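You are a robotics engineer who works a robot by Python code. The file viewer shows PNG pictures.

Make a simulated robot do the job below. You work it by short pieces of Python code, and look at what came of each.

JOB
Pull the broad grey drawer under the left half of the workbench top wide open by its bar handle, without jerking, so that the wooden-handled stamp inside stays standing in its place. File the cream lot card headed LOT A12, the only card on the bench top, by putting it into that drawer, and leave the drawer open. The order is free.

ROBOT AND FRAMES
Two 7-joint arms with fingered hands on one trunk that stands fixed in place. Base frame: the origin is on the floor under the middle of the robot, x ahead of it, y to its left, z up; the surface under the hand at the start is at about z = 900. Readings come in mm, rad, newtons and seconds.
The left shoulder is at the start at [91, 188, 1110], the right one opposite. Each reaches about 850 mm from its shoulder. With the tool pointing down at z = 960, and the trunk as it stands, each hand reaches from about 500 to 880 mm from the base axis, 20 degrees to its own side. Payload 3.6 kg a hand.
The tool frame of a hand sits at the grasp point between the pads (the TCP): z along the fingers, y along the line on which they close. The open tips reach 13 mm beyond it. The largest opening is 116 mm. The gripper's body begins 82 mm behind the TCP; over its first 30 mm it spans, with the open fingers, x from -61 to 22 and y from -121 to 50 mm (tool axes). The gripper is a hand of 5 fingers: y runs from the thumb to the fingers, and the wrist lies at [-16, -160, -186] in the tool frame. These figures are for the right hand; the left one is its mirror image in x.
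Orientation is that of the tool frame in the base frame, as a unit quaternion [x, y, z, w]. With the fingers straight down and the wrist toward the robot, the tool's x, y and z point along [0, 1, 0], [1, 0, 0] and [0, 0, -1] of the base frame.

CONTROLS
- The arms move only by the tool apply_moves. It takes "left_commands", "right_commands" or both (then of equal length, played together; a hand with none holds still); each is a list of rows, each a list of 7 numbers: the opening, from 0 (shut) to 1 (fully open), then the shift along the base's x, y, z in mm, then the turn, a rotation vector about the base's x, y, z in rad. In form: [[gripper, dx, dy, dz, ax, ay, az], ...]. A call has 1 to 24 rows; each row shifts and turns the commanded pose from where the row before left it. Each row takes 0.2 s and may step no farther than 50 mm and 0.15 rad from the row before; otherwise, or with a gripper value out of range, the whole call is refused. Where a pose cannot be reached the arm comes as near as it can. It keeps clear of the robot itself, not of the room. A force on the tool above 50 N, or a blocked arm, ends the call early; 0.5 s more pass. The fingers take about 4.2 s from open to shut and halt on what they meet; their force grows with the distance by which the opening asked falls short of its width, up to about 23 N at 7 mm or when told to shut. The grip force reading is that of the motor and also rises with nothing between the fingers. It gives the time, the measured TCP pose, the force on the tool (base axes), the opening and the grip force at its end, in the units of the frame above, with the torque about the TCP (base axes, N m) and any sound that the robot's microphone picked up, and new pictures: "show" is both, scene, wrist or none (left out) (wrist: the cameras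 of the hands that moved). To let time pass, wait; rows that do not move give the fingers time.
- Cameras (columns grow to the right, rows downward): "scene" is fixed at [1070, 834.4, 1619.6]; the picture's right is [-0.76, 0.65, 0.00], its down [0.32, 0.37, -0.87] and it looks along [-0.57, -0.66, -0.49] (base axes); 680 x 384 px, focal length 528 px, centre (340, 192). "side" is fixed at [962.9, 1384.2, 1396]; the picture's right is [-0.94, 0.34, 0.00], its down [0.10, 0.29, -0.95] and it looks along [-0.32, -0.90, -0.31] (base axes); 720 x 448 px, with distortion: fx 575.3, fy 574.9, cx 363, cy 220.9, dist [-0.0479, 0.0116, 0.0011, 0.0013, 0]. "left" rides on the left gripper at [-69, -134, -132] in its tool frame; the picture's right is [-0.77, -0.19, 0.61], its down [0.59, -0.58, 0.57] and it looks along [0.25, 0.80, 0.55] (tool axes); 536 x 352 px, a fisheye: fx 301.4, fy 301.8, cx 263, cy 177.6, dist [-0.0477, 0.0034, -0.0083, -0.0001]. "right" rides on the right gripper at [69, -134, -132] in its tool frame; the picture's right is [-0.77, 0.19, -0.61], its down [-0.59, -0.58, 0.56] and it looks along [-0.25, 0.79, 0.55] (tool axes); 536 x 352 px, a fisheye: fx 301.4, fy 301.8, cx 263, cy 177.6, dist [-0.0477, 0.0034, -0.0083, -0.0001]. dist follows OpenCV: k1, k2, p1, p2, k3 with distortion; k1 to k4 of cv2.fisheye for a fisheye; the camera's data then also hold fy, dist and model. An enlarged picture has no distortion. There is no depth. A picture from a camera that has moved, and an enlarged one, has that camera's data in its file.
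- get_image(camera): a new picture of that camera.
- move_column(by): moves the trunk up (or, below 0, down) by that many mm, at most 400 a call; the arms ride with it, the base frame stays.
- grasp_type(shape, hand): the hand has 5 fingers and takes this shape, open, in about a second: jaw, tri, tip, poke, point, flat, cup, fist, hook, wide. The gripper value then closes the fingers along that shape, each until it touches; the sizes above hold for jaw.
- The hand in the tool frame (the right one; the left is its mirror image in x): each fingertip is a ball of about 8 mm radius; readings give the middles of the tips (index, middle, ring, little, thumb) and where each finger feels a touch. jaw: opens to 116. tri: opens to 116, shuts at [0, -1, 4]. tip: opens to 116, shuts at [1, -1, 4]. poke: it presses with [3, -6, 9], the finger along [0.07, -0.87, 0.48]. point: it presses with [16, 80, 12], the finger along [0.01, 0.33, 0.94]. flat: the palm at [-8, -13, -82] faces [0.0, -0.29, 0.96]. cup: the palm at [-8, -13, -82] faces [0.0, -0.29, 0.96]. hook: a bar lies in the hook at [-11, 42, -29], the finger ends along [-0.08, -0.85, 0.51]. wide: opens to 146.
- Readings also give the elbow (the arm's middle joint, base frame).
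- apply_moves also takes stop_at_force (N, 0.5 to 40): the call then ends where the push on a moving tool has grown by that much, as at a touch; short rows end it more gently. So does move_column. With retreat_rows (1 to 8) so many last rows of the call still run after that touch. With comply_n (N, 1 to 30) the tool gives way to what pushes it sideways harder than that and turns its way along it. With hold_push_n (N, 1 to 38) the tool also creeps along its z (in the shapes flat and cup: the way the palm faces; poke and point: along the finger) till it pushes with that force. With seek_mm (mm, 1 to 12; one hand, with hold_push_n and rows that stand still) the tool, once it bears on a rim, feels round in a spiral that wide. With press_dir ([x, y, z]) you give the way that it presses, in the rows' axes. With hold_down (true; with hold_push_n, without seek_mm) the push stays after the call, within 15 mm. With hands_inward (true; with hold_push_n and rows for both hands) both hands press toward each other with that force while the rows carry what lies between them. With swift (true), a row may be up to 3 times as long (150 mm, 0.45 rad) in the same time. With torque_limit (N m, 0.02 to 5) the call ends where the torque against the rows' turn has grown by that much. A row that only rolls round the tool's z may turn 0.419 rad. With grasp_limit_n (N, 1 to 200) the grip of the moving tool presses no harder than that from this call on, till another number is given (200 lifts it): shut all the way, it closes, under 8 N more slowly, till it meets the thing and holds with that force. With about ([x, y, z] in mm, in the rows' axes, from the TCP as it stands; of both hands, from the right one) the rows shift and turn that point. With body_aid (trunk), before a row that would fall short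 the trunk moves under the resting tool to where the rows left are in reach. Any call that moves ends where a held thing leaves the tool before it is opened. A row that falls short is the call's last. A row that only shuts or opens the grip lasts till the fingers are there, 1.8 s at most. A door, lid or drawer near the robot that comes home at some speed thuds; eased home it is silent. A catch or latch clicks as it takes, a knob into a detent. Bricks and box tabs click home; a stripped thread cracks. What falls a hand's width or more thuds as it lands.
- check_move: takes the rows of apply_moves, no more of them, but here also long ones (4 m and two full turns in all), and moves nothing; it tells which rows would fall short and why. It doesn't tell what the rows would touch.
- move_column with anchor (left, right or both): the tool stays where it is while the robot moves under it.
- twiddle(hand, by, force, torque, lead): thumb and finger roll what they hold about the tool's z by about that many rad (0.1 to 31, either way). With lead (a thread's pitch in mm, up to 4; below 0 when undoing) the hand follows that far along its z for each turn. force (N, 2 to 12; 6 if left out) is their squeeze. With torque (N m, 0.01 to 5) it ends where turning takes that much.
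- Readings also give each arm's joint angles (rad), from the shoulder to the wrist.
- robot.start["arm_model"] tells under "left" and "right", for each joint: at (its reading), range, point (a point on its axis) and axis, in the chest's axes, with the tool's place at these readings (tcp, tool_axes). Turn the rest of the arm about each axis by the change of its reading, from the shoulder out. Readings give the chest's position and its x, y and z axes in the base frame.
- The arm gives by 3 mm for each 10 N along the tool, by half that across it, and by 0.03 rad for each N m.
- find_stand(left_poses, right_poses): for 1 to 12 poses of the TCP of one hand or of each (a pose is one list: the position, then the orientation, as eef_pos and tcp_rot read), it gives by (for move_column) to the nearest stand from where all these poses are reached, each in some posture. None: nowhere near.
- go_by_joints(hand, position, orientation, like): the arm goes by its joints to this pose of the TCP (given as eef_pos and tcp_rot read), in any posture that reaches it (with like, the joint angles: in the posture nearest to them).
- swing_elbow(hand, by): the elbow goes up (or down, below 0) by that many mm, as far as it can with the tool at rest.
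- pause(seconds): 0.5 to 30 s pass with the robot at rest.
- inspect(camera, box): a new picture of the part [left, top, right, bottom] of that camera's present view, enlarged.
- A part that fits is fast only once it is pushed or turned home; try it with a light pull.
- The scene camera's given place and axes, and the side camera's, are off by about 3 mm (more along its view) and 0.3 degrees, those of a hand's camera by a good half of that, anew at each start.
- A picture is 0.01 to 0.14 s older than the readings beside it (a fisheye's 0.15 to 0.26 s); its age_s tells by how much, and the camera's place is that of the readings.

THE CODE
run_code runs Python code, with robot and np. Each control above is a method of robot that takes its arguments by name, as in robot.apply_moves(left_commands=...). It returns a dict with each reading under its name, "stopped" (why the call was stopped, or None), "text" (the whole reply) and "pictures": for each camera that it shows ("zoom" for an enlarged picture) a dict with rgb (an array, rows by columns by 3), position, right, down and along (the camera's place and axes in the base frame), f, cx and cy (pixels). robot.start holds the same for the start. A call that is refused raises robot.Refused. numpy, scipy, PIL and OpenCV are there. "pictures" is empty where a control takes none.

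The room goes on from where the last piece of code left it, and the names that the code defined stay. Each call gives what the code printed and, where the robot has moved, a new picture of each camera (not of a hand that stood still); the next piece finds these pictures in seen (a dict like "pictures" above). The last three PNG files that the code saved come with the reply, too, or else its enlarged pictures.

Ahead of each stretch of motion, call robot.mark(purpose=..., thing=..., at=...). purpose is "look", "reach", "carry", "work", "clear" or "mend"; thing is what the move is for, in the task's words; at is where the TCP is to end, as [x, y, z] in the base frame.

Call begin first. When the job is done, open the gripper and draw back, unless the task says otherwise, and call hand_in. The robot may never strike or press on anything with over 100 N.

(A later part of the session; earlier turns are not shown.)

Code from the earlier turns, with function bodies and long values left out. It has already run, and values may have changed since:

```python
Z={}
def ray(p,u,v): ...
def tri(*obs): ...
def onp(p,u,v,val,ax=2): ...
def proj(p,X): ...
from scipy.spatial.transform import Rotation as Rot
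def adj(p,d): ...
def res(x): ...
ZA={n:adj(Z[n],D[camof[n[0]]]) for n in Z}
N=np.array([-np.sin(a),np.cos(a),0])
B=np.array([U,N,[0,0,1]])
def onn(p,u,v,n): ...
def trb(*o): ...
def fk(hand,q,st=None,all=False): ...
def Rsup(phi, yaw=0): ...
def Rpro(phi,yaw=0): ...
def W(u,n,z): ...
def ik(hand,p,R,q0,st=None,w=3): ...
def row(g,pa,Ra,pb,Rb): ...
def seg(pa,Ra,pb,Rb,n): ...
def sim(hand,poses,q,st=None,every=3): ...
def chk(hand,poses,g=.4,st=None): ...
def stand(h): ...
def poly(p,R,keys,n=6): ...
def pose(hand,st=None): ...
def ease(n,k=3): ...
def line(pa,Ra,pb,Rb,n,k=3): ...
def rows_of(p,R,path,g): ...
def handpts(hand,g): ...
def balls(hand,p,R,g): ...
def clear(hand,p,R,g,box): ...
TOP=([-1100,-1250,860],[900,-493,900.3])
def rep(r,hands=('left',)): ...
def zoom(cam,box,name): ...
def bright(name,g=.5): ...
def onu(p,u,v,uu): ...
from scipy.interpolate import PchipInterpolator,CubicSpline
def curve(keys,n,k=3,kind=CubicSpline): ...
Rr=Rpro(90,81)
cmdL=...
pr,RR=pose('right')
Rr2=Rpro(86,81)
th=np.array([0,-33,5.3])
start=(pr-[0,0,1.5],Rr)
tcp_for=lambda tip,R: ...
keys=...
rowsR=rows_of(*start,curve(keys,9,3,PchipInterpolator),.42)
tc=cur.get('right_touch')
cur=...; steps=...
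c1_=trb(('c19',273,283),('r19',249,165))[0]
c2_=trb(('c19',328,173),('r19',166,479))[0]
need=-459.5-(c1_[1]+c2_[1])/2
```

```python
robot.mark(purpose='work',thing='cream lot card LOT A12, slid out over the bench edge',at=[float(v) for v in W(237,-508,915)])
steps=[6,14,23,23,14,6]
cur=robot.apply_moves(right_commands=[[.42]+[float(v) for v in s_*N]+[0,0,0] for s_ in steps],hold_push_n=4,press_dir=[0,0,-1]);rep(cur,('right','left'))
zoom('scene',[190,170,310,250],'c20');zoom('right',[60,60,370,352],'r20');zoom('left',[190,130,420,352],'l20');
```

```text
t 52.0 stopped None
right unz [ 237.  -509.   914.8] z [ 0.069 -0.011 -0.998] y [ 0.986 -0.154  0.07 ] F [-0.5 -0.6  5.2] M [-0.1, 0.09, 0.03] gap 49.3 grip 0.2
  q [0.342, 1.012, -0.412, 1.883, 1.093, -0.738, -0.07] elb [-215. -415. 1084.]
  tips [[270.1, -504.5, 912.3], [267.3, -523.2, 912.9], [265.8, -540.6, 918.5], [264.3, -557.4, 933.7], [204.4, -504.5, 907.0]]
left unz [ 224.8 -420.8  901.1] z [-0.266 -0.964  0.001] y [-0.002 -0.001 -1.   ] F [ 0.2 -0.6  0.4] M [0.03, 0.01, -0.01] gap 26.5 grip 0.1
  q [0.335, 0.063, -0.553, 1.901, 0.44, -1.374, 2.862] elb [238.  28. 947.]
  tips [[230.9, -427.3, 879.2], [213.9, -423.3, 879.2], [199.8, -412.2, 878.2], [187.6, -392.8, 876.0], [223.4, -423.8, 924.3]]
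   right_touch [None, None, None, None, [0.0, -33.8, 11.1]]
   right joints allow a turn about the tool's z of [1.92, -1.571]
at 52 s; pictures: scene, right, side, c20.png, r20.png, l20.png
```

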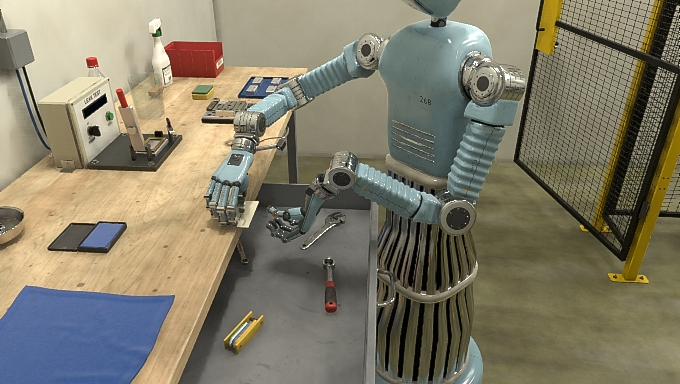

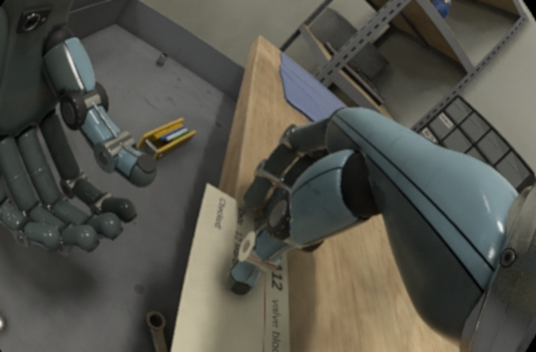

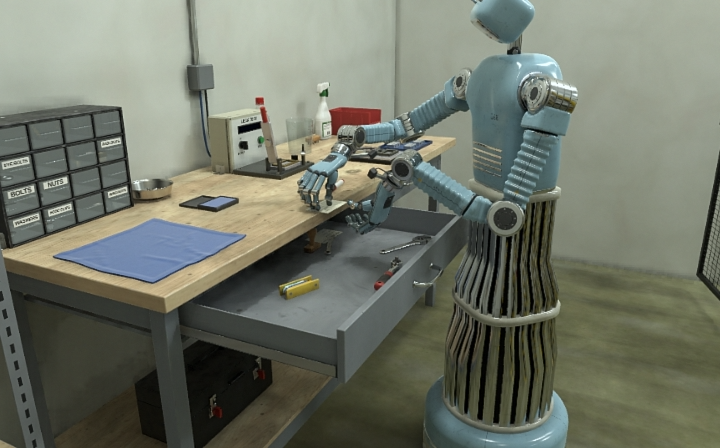

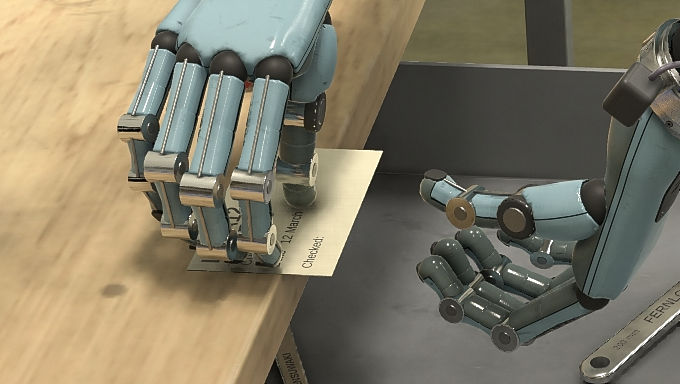

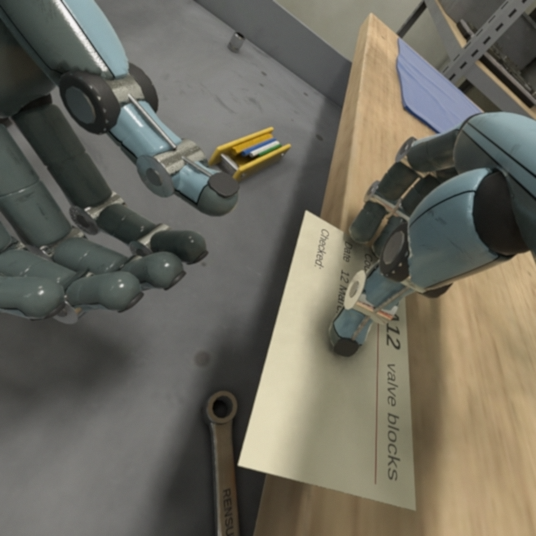

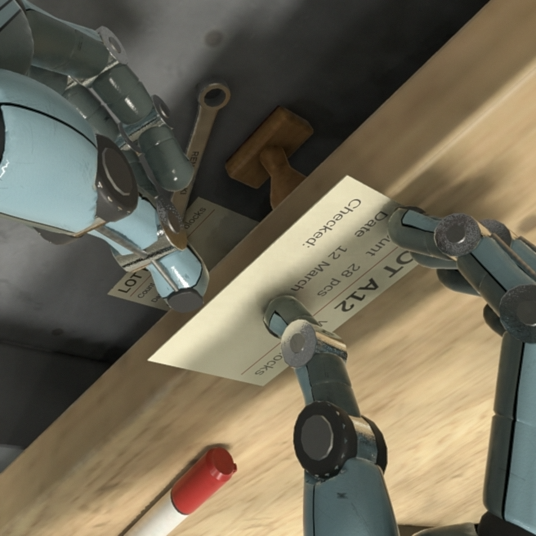

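```python
print(trb(('c20',332,276),('r20',306,210),('l20',348,175)),trb(('c20',383,151),('r20',238,466),('l20',147,361)),trb(('r20',415,509),('l20',262,386)))
print('left cam only',B@onp(Z['l20'],348,175,900.7),B@onp(Z['l20'],147,361,900.7))
print('edge',[(B@onp(Z['r20'],u,v,899)).round(1) for u,v in[(370,14),(340,225),(303,490),(296,536)]],[(B@onp(Z['r20'],u,v,860)).round(1) for u,v in[(322,205),(253,536)]],[(B@onp(Z['l20'],u,v,860)).round(1) for u,v in[(487,0),(0,468)]],B@onp(ZA['c20'],262,384,860),B@onp(ZA['c20'],425,0,860))
print('left thumb tip',trb(('r20',215,194),('c20',435,190)),'index',trb(('r20',185,247),('c20',433,271)))
zoom('right',[170,80,270,220],'r21');zoom('side',[310,185,380,235],'s21');
```

```text
(array([ 272.807, -469.532,  901.291]), [1.5, 0.4, 1.5]) (array([ 145.519, -468.951,  901.591]), [1.7, 0.6, 1.9]) (array([ 145.67 , -541.812,  904.348]), [0.4, 0.4])
left cam only [ 271.136 -471.891  900.7  ] [ 141.268 -470.98   900.7  ]
edge [array([ 879.3, -493.7,  899. ]), array([ 280.3, -494.8,  899. ]), array([ 144.7, -495.3,  899. ]), array([ 132.8, -495.1,  899. ])] [array([ 340. , -497.5,  860. ]), array([ 137.8, -498.4,  860. ])] [array([ 350. , -501.4,  860. ]), array([ -59.5, -497.1,  860. ])] [ 315.076 -499.321  860.   ] [-115.707 -498.991  860.   ]
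left thumb tip (array([ 224.919, -422.357,  924.433]), [0.9, 0.9]) index (array([ 231.82 , -424.849,  877.982]), [1.1, 1.1])
at 52 s; pictures: r21.png, s21.png
```

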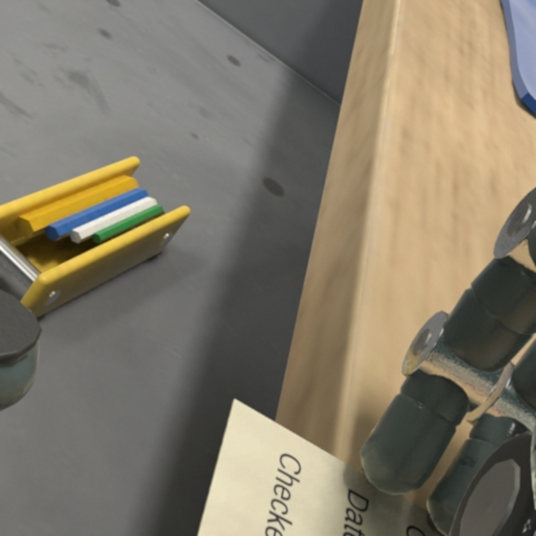

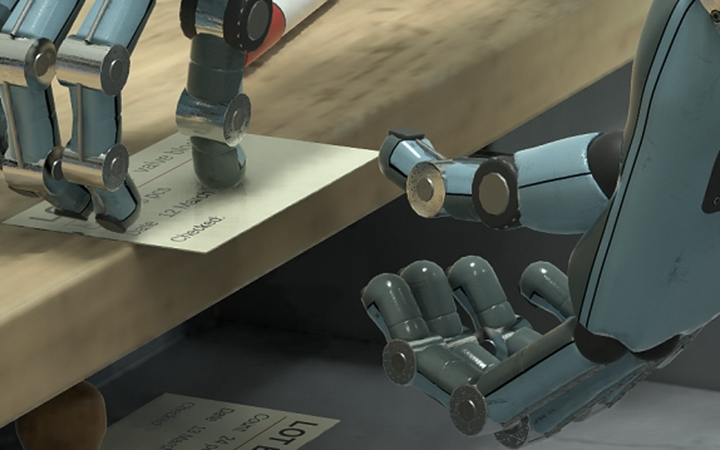

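```python
Rc2=Rsup(0,-8);pinch=W(212,-477.5,900.8)
pr,RR=pose('right')
pathR=curve([(pr,RR),(pr+W(0,0,14),RR),(pr+W(-15,-25,65),RR),(W(180,-600,1040),RR)],10,3,PchipInterpolator)
rowsR=rows_of(pr,RR,pathR,.42)
rowsL=rows_of(*cmdL,line(*cmdL,pinch,Rc2,10,4),.25)
t=robot.check_move(left_commands=rowsL,right_commands=rowsR)['text'];print(t.split('\n')[0])
if t.startswith('every'):
    robot.mark(purpose='reach',thing='cream lot card LOT A12, its overhanging edge',at=[float(v) for v in pinch])
    cur=robot.apply_moves(left_commands=rowsL,right_commands=rowsR);rep(cur,('left','right'));cmdL=(pinch,Rc2)
    zoom('scene',[205,180,295,245],'c22');zoom('side',[300,180,370,235],'s22');zoom('left',[170,120,400,352],'l22')
```

```text
every row is in reach
t 54.5 stopped None
left unz [ 211.6 -479.5  903.2] z [-0.145 -0.99  -0.001] y [-0.004  0.002 -1.   ] F [-0.   1.1 -0.4] M [0.02, 0.05, -0.01] gap 26.5 grip 0.1
  q [0.433, -0.084, -0.595, 1.707, 0.265, -1.306, 3.011] elb [217. -24. 960.]
  tips [[218.5, -485.1, 881.3], [201.1, -483.3, 881.3], [185.8, -474.0, 880.4], [171.3, -456.3, 878.2], [210.7, -482.7, 926.4]]
right unz [ 178.3 -599.4 1036.1] z [ 0.068 -0.009 -0.998] y [ 0.986 -0.154  0.069] F [0.1 0.8 0.2] M [0.0, -0.04, 0.01] gap 49.3 grip 0.0
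  q [0.417, 1.251, -0.183, 1.73, 1.604, -0.913, -0.363] elb [-236. -440. 1162.]
  tips [[211.3, -595.0, 1033.6], [208.5, -613.7, 1034.2], [207.0, -631.1, 1039.8], [205.6, -647.8, 1054.9], [145.6, -594.9, 1028.3]]
   left joints allow a turn about the tool's z of [0.698, -1.745]
   right joints allow a turn about the tool's z of [2.967, -1.047]
at 55 s; pictures: scene, right, left, side, c22.png, s22.png, l22.png
```

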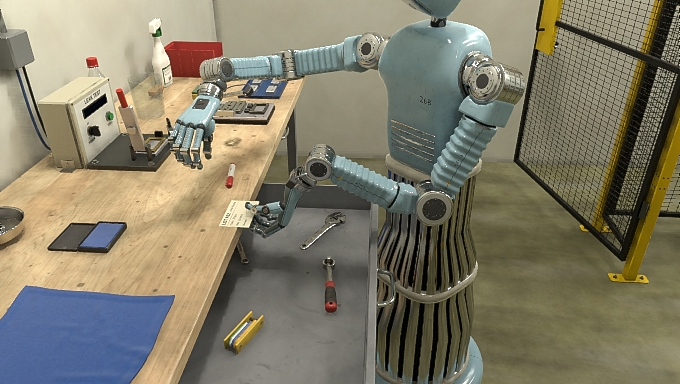

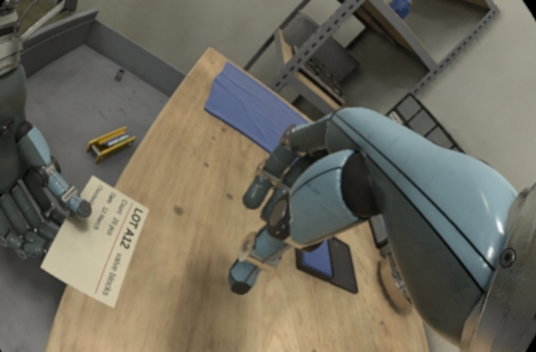

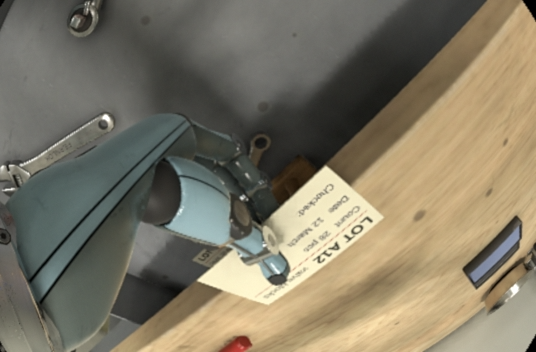

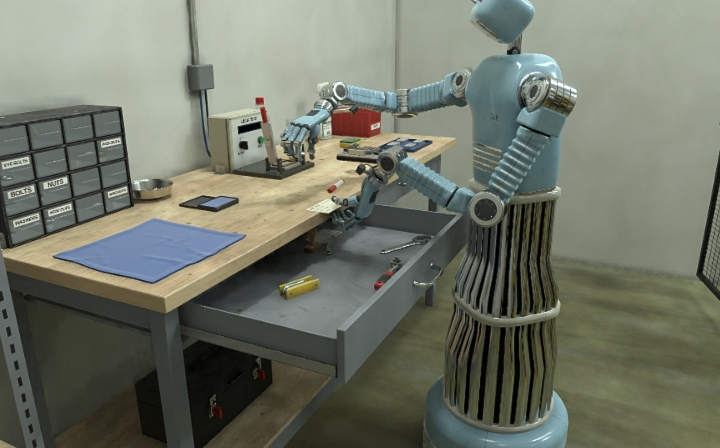

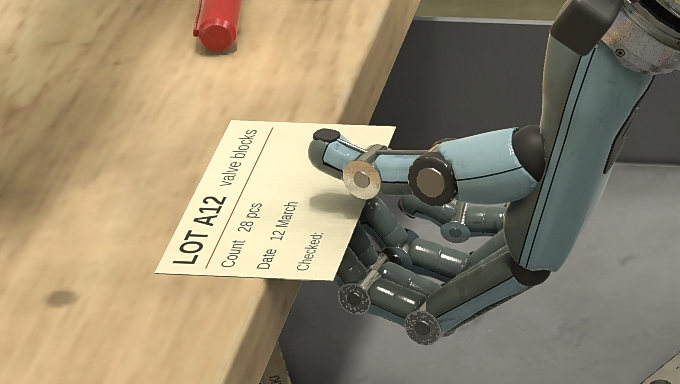

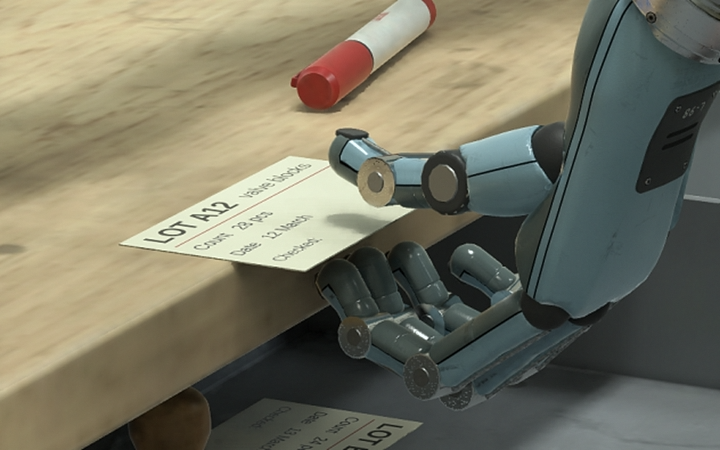

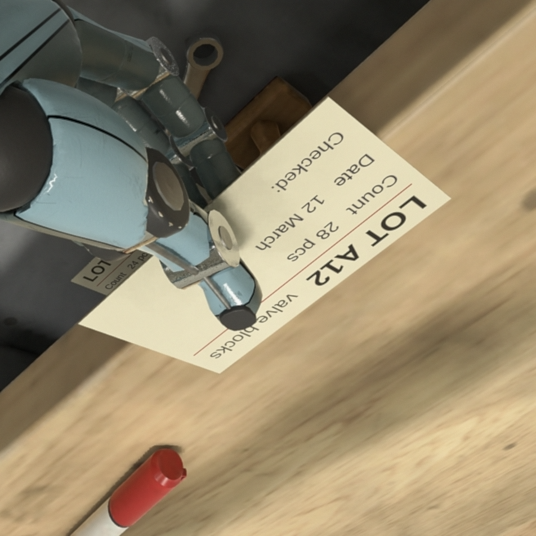

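```python
cur=robot.apply_moves(left_commands=[[.2]+[float(v) for v in W(0,.4,-1.2)]+[0,0,0],[0,0,0,0,0,0,0]],grasp_limit_n=14);rep(cur)
cmdL=(pinch+W(0,.4,-1.2),Rc2)
for yaw in(-20,-30,-40):
  for phi in (40,48):
    print(yaw,phi,chk('left',[(W(222,-462,912),Rsup(0,-12)),(W(280,-385,912),Rsup(3,yaw)),(W(310,-380,860),Rsup(25,yaw)),(W(320,-395,795),Rsup(phi,yaw)),(W(340,-355,815),Rsup(phi,yaw)),(W(400,-300,1000),Rsup(0,yaw))],0))
zoom('scene',[205,180,295,245],'c23');zoom('side',[300,180,370,235],'s23');zoom('left',[170,120,400,352],'l23');
```

```text
t 56.6 stopped None
left unz [ 210.7 -480.4  900.6] z [-0.146 -0.989 -0.001] y [-0.003  0.001 -1.   ] F [-0.3  0.1  1. ] M [0.04, -0.04, -0.01] gap 0.0 grip 14.2
  q [0.431, -0.082, -0.597, 1.707, 0.264, -1.302, 3.009] elb [217. -24. 960.]
  tips [[218.2, -485.8, 895.1], [201.4, -483.1, 895.7], [184.1, -477.0, 894.7], [169.8, -458.9, 895.4], [210.6, -482.0, 907.9]]
   left_touch [[-7.6, -0.1, 2.9], [8.8, -0.1, 3.8], [27.3, 0.1, -1.3], None, [-0.1, -1.8, 3.2]]
   left joints allow a turn about the tool's z of [0.698, -1.745]
-20 40 every row is in reach
-20 48 every row is in reach
-30 40 every row is in reach
-30 48 every row is in reach
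-40 40 every row is in reach
-40 48 every row is in reach
at 57 s; pictures: scene, left, side, c23.png, s23.png, l23.png
```

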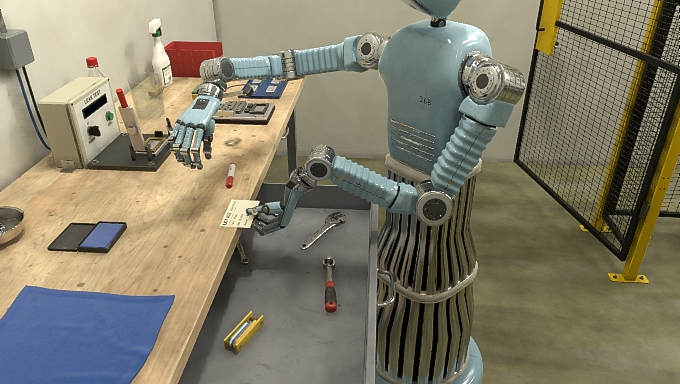

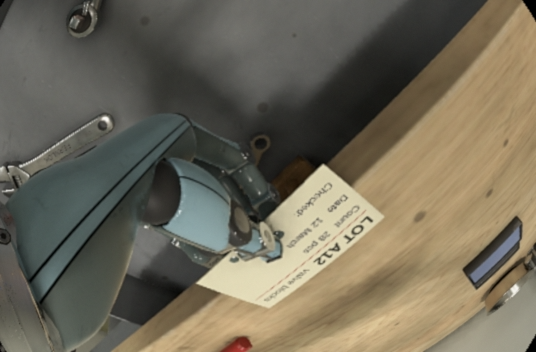

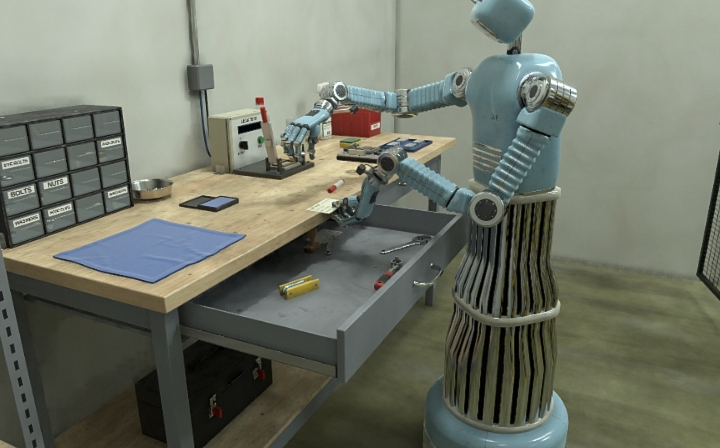

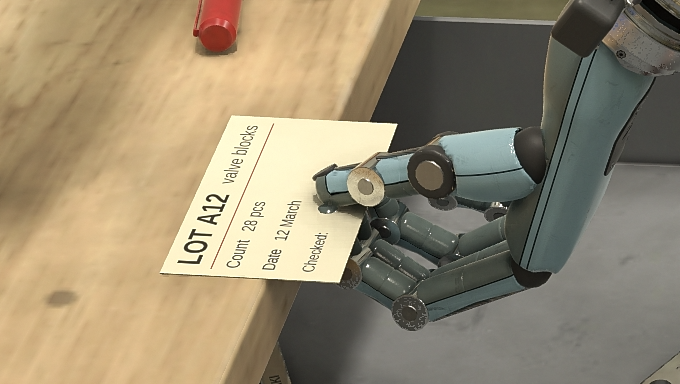

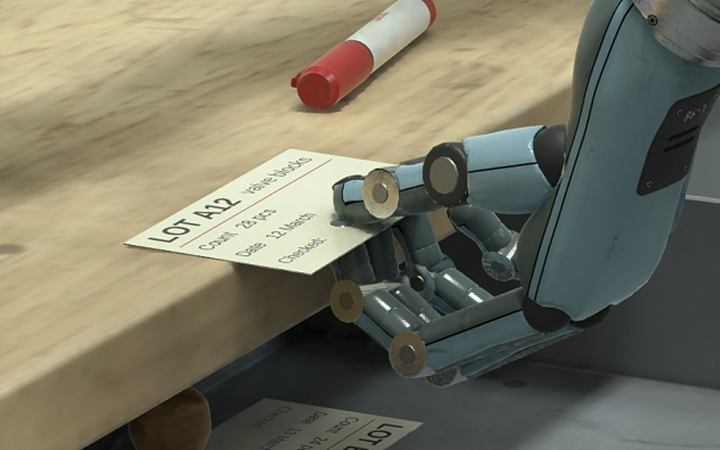

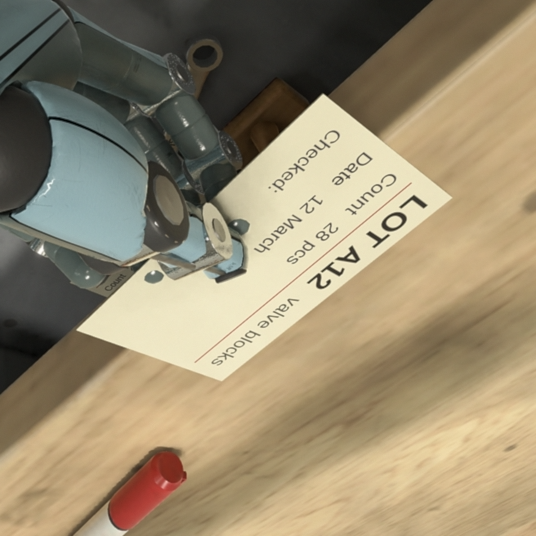

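```python
kn=trb(('l20',213,38),('r20',203,359),('s14',470,406));print('floor knot',kn)
pl,Rl=pose('left')
cc=[trb(('c23',a_,b_),('s23',c_,d_),('l23',e_,f_)) for a_,b_,c_,d_,e_,f_ in [(159,273,123,242,452,198),(338,282,312,274,322,95),(233,115,290,149,221,381)]]
print(cc)
cw=np.array([c[0] for c in cc]);cw=np.vstack([cw,cw[1]+cw[2]-cw[0]])
cardT=((cw@B)-pl)@Rl;print(cardT)
Rcard=lambda phi,yaw:Rsup(phi,yaw)@Rsup(0,0).T@Rc2
Rp=Rcard(44,-14);zf=749
low=(cardT@Rp.T)[:,2];print(low)
place=W(318,-398,zf-low.min()+5)
keys=[cmdL,(W(218,-464,909),Rcard(0,-2)),(W(250,-405,910),Rcard(4,-8)),(W(290,-383,875),Rcard(20,-13)),(W(312,-391,830),Rcard(36,-14)),(place,Rp)]
pathL=curve(keys,16,3,PchipInterpolator)
for p,R in pathL:
    c=(cardT@R.T+p)@B.T;print((B@p).round(0),round(clear('left',p,R,0,TOP)),c[[0,2]].round(0).tolist())
rowsL=rows_of(*cmdL,pathL,0)
t=robot.check_move(left_commands=rowsL)['text'];print(t.split('\n')[0])
if t.startswith('every') and 744<kn[0][2]<752:
    robot.mark(purpose='carry',thing='cream lot card LOT A12 into the drawer',at=[float(v) for v in place-[0,0,5]])
    cur=robot.apply_moves(left_commands=rowsL);rep(cur);cmdL=(place,Rp)
    zoom('scene',[225,235,345,325],'c24');zoom('side',[290,220,400,300],'s24');zoom('left',[170,120,400,352],'l24');
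```

```text
floor knot (array([ 248.008, -479.759,  747.305]), [1.3, 0.9, 0.8])
[(array([ 273.302, -542.434,  901.236]), [1.1, 0.2, 1.0]), (array([ 271.966, -466.484,  899.197]), [0.7, 0.5, 0.8]), (array([ 146.106, -543.293,  903.563]), [0.9, 0.5, 1.0])]
[[-70.959  -0.873  52.234]
 [-58.566   1.266 -22.707]
 [ 54.757  -2.879  71.633]
 [ 67.151  -0.74   -3.308]]
[-42.164   9.047 -41.911   9.3  ]
[ 213. -474.  903.] 5 [[276.0, -536.0, 904.0], [149.0, -537.0, 906.0]]
[ 216. -467.  908.] 11 [[278.0, -530.0, 909.0], [151.0, -529.0, 911.0]]
[ 222. -456.  909.] 22 [[282.0, -521.0, 910.0], [154.0, -516.0, 912.0]]
[ 229. -440.  910.] 39 [[287.0, -506.0, 909.0], [160.0, -498.0, 911.0]]
[ 237. -423.  910.] 56 [[294.0, -491.0, 908.0], [167.0, -479.0, 910.0]]
[ 247. -409.  910.] 70 [[301.0, -478.0, 907.0], [175.0, -463.0, 909.0]]
[ 258. -398.  908.] 81 [[311.0, -468.0, 901.0], [185.0, -450.0, 902.0]]
[ 272. -389.  897.] 90 [[323.0, -460.0, 885.0], [197.0, -439.0, 886.0]]
[ 284. -384.  883.] 95 [[334.0, -455.0, 866.0], [209.0, -431.0, 867.0]]
[ 293. -383.  870.] 95 [[341.0, -453.0, 847.0], [217.0, -427.0, 848.0]]
[ 302. -385.  855.] 92 [[350.0, -453.0, 827.0], [226.0, -426.0, 828.0]]
[ 309. -389.  838.] 89 [[358.0, -455.0, 805.0], [234.0, -427.0, 806.0]]
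[ 314. -393.  822.] 89 [[363.0, -456.0, 785.0], [239.0, -428.0, 785.0]]
[ 316. -396.  809.] 92 [[366.0, -456.0, 769.0], [242.0, -428.0, 770.0]]
[ 318. -397.  801.] 86 [[368.0, -457.0, 759.0], [244.0, -428.0, 759.0]]
[ 318. -398.  796.] 80 [[368.0, -457.0, 754.0], [244.0, -429.0, 754.0]]
every row is in reach
t 60.3 stopped None
left unz [ 316.6 -399.7  797.8] z [-0.311 -0.659 -0.684] y [ 0.165  0.672 -0.722] F [-0.1  0.7  0.2] M [0.02, 0.0, 0.0] gap 0.0 grip 13.8
  q [0.848, 0.042, -0.588, 1.098, 0.578, -1.747, 2.759] elb [ 305.  -90. 1034.]
  tips [[323.8, -401.6, 790.1], [308.0, -395.8, 792.2], [291.9, -386.3, 797.1], [281.4, -371.3, 808.8], [315.0, -405.7, 802.0]]
   left_touch [[-7.8, 1.0, 4.1], [8.5, -0.8, 2.8], [25.9, -2.6, -0.4], None, [0.5, -0.3, 3.4]]
   left joints allow a turn about the tool's z of [2.443, -0.524]
at 60 s; pictures: scene, left, side, c24.png, s24.png, l24.png
```

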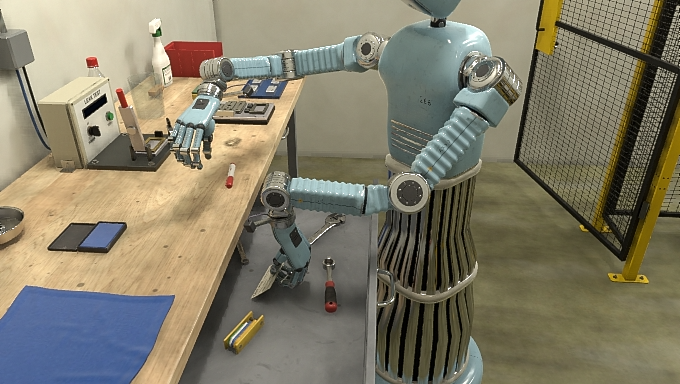

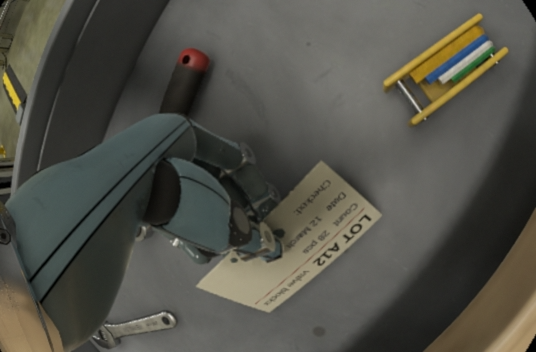

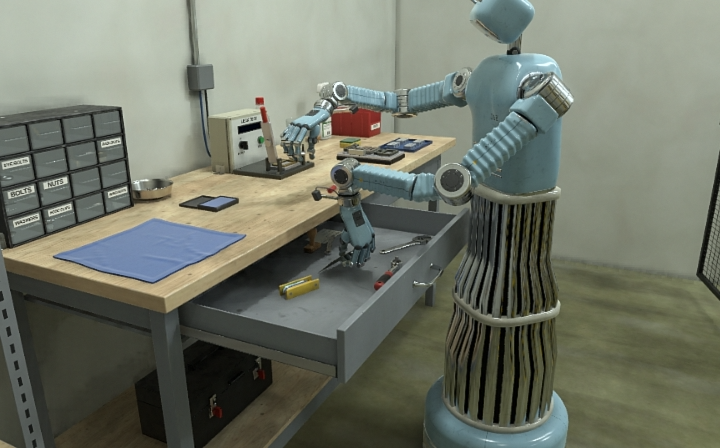

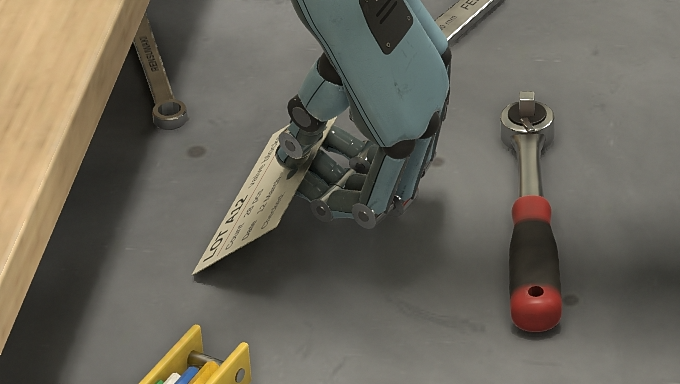

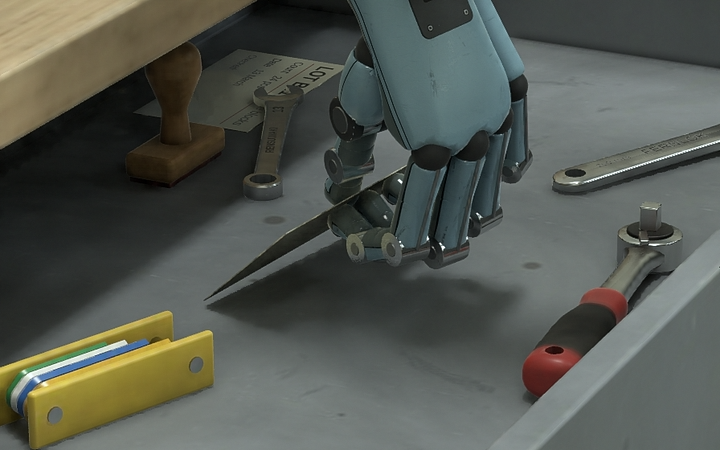

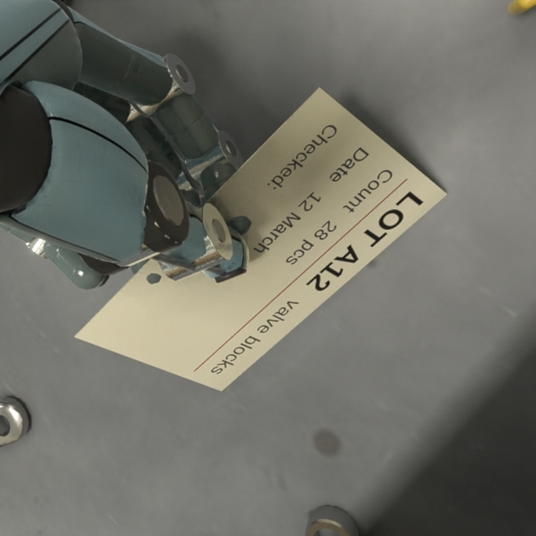

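```python
c0=trb(('c24',192,275),('s24',204,300),('l24',447,193));print(c0)
dz=float(np.clip(c0[0][2]-748,0,9));print(dz)
bk=Rot.from_rotvec([0,0,np.radians(-14)]).apply(N)
down=(place-[0,0,dz],Rp)
rows1=rows_of(*cmdL,line(*cmdL,*down,2,1),0)
out=(down[0]+34*bk+[0,0,17],Rp)
fin=(W(380,-335,1010),Rcard(8,-18))
pathL=line(*down,*out,6,2)+curve([out,(out[0]+12*bk+[0,0,60],Rcard(38,-15)),fin],11,3,PchipInterpolator)
rows2=[[.18,0,0,0,0,0,0]]+rows_of(*down,pathL,[.18]*6+[.18,.18,.18]+list(np.linspace(.23,.58,8)))
t=robot.check_move(left_commands=rows1+rows2)['text'];print(t.split('\n')[0])
if t.startswith('every'):
    cur=robot.apply_moves(left_commands=rows1);rep(cur)
    robot.mark(purpose='clear',thing='cream lot card LOT A12',at=[float(v) for v in fin[0]])
    cur=robot.apply_moves(left_commands=rows2[:7]);rep(cur)
    zoom('scene',[225,235,345,325],'c25');zoom('side',[290,220,400,300],'s25');
```

```text
(array([ 364.065, -457.587,  749.046]), [1.3, 0.8, 1.6])
1.0459069463120159
every row is in reach
t 61.0 stopped None
left unz [ 315.6 -399.6  795.1] z [-0.31  -0.66  -0.685] y [ 0.164  0.672 -0.722] F [-0.1 -0.2  0.6] M [-0.03, 0.02, -0.01] gap 0.0 grip 14.2
  q [0.848, 0.042, -0.588, 1.096, 0.578, -1.745, 2.759] elb [ 305.  -90. 1034.]
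  tips [[322.9, -401.4, 787.4], [305.3, -394.7, 789.3], [290.8, -386.2, 794.5], [280.4, -371.3, 806.1], [313.5, -406.5, 797.7]]
   left_touch [[-7.7, -0.1, 3.9], [8.7, -0.1, 3.0], [27.3, -1.6, -1.4], None, [-0.4, -1.4, 2.8]]
   left joints allow a turn about the tool's z of [2.443, -0.524]
t 63.5 stopped None
left unz [ 324.9 -364.4  812.6] z [-0.311 -0.659 -0.684] y [ 0.165  0.672 -0.722] F [-0.3  0.4 -0.7] M [0.04, 0.01, 0.03] gap 21.7 grip 0.0
  q [0.768, 0.134, -0.59, 1.319, 0.613, -1.848, 2.798] elb [ 323.  -58. 1019.]
  tips [[333.2, -357.3, 796.0], [318.3, -351.7, 796.6], [302.8, -342.6, 802.0], [291.5, -324.7, 811.7], [320.4, -380.9, 823.6]]
   left joints allow a turn about the tool's z of [2.443, -1.047]
at 64 s; pictures: scene, left, side, c25.png, s25.png
```

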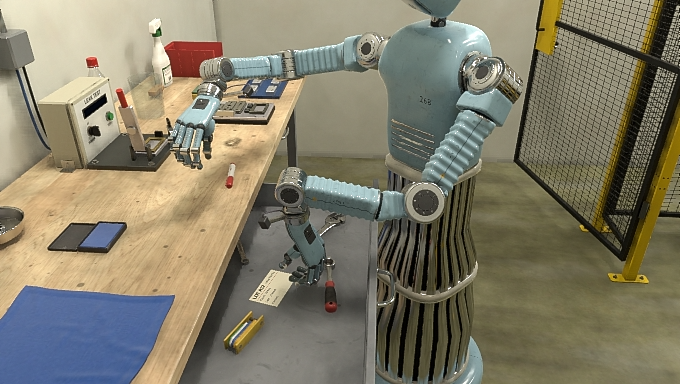

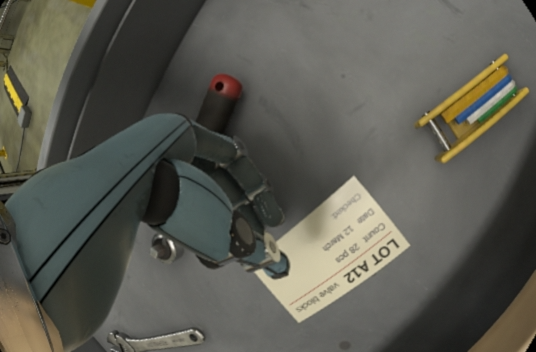

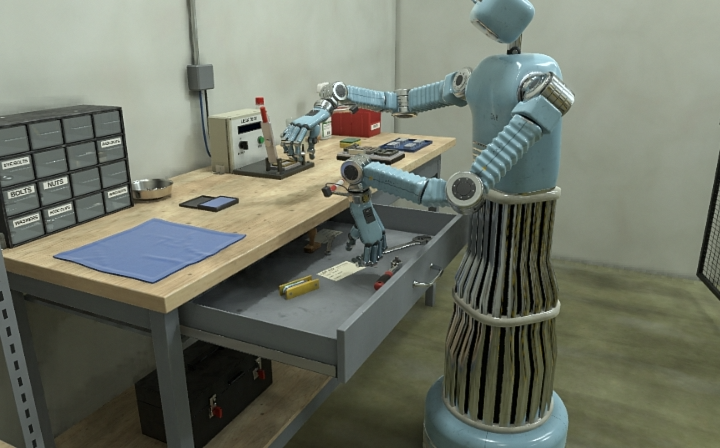

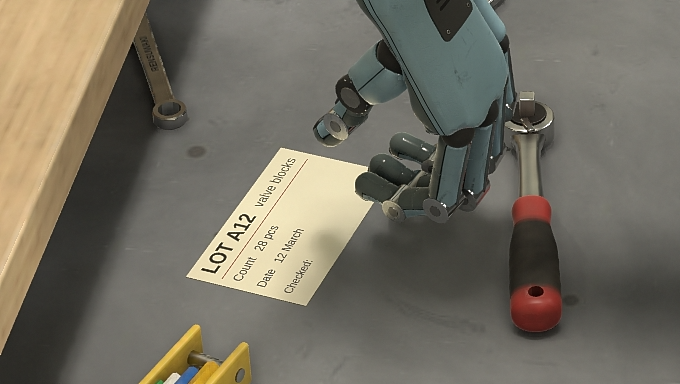

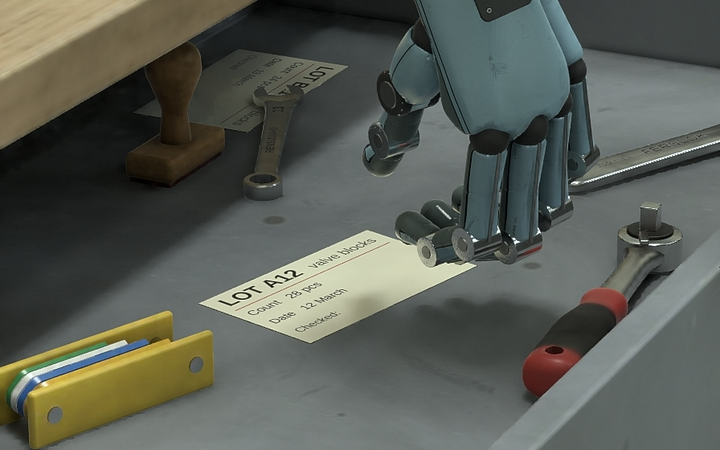

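```python
cur=robot.apply_moves(left_commands=rows2[7:]);rep(cur,('left','right'))
zoom('scene',[335,150,425,280],'c26');zoom('side',[270,205,360,265],'s26');bright('s26',.6);zoom('side',[170,170,490,390],'s27');
```

```text
t 66.2 stopped None
left unz [ 376.3 -335.  1011.1] z [-0.435 -0.89  -0.139] y [ 0.042  0.135 -0.99 ] F [-1.3 -0.4  0.1] M [-0.02, -0.03, -0.04] gap 66.8 grip 0.0
  q [0.623, 0.408, -0.148, 1.916, 1.04, -1.822, 2.681] elb [ 374.   36. 1018.]
  tips [[384.0, -338.0, 968.9], [368.1, -330.3, 969.7], [352.8, -317.3, 969.6], [345.3, -295.5, 970.7], [373.0, -345.0, 1051.6]]
right unz [ 178.6 -599.3 1036.3] z [ 0.068 -0.009 -0.998] y [ 0.986 -0.154  0.069] F [-0.9  0.8  0.5] M [0.03, -0.01, 0.0] gap 49.3 grip 0.0
  q [0.419, 1.251, -0.185, 1.73, 1.602, -0.913, -0.361] elb [-238. -440. 1160.]
  tips [[211.6, -594.9, 1033.8], [208.9, -613.6, 1034.4], [207.4, -631.0, 1040.0], [205.9, -647.8, 1055.1], [146.0, -594.8, 1028.5]]
   left joints allow a turn about the tool's z of [6.283, -0.873]
at 66 s; pictures: scene, left, side, c26.png, s26.png, s27.png
```

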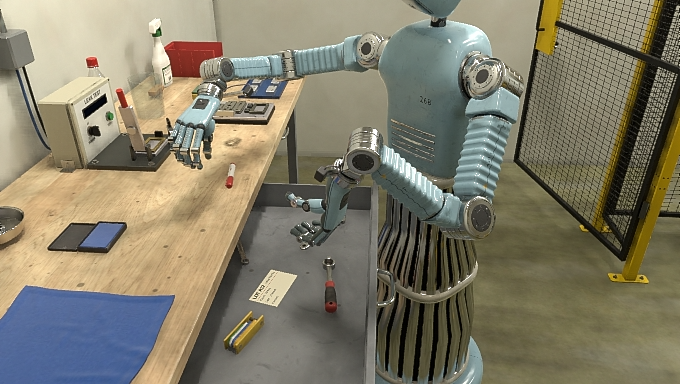

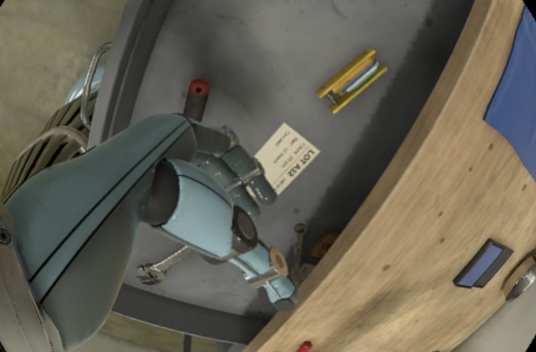

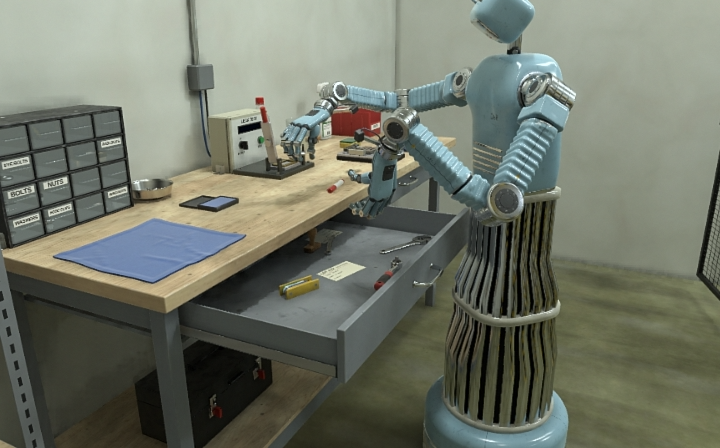

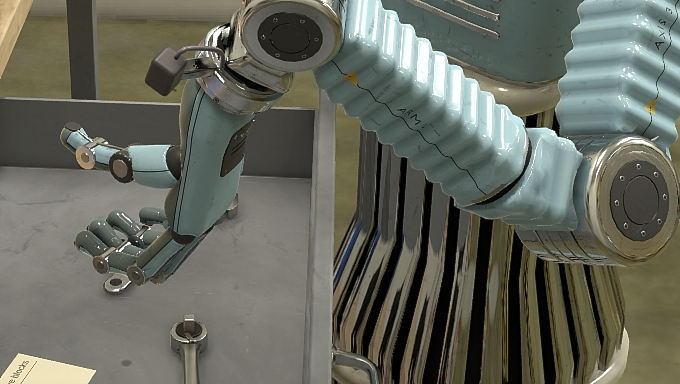

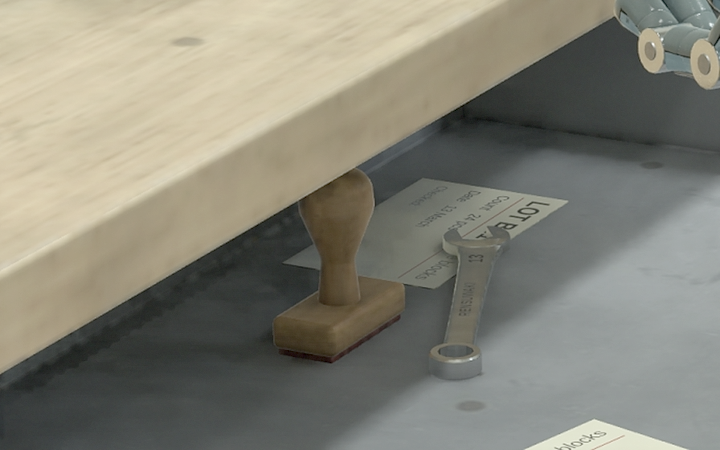

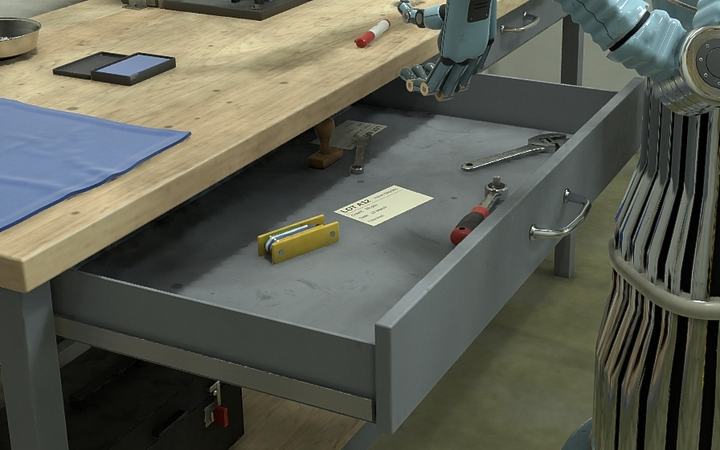

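Request:
hand_in()

```text
Handed in.
```

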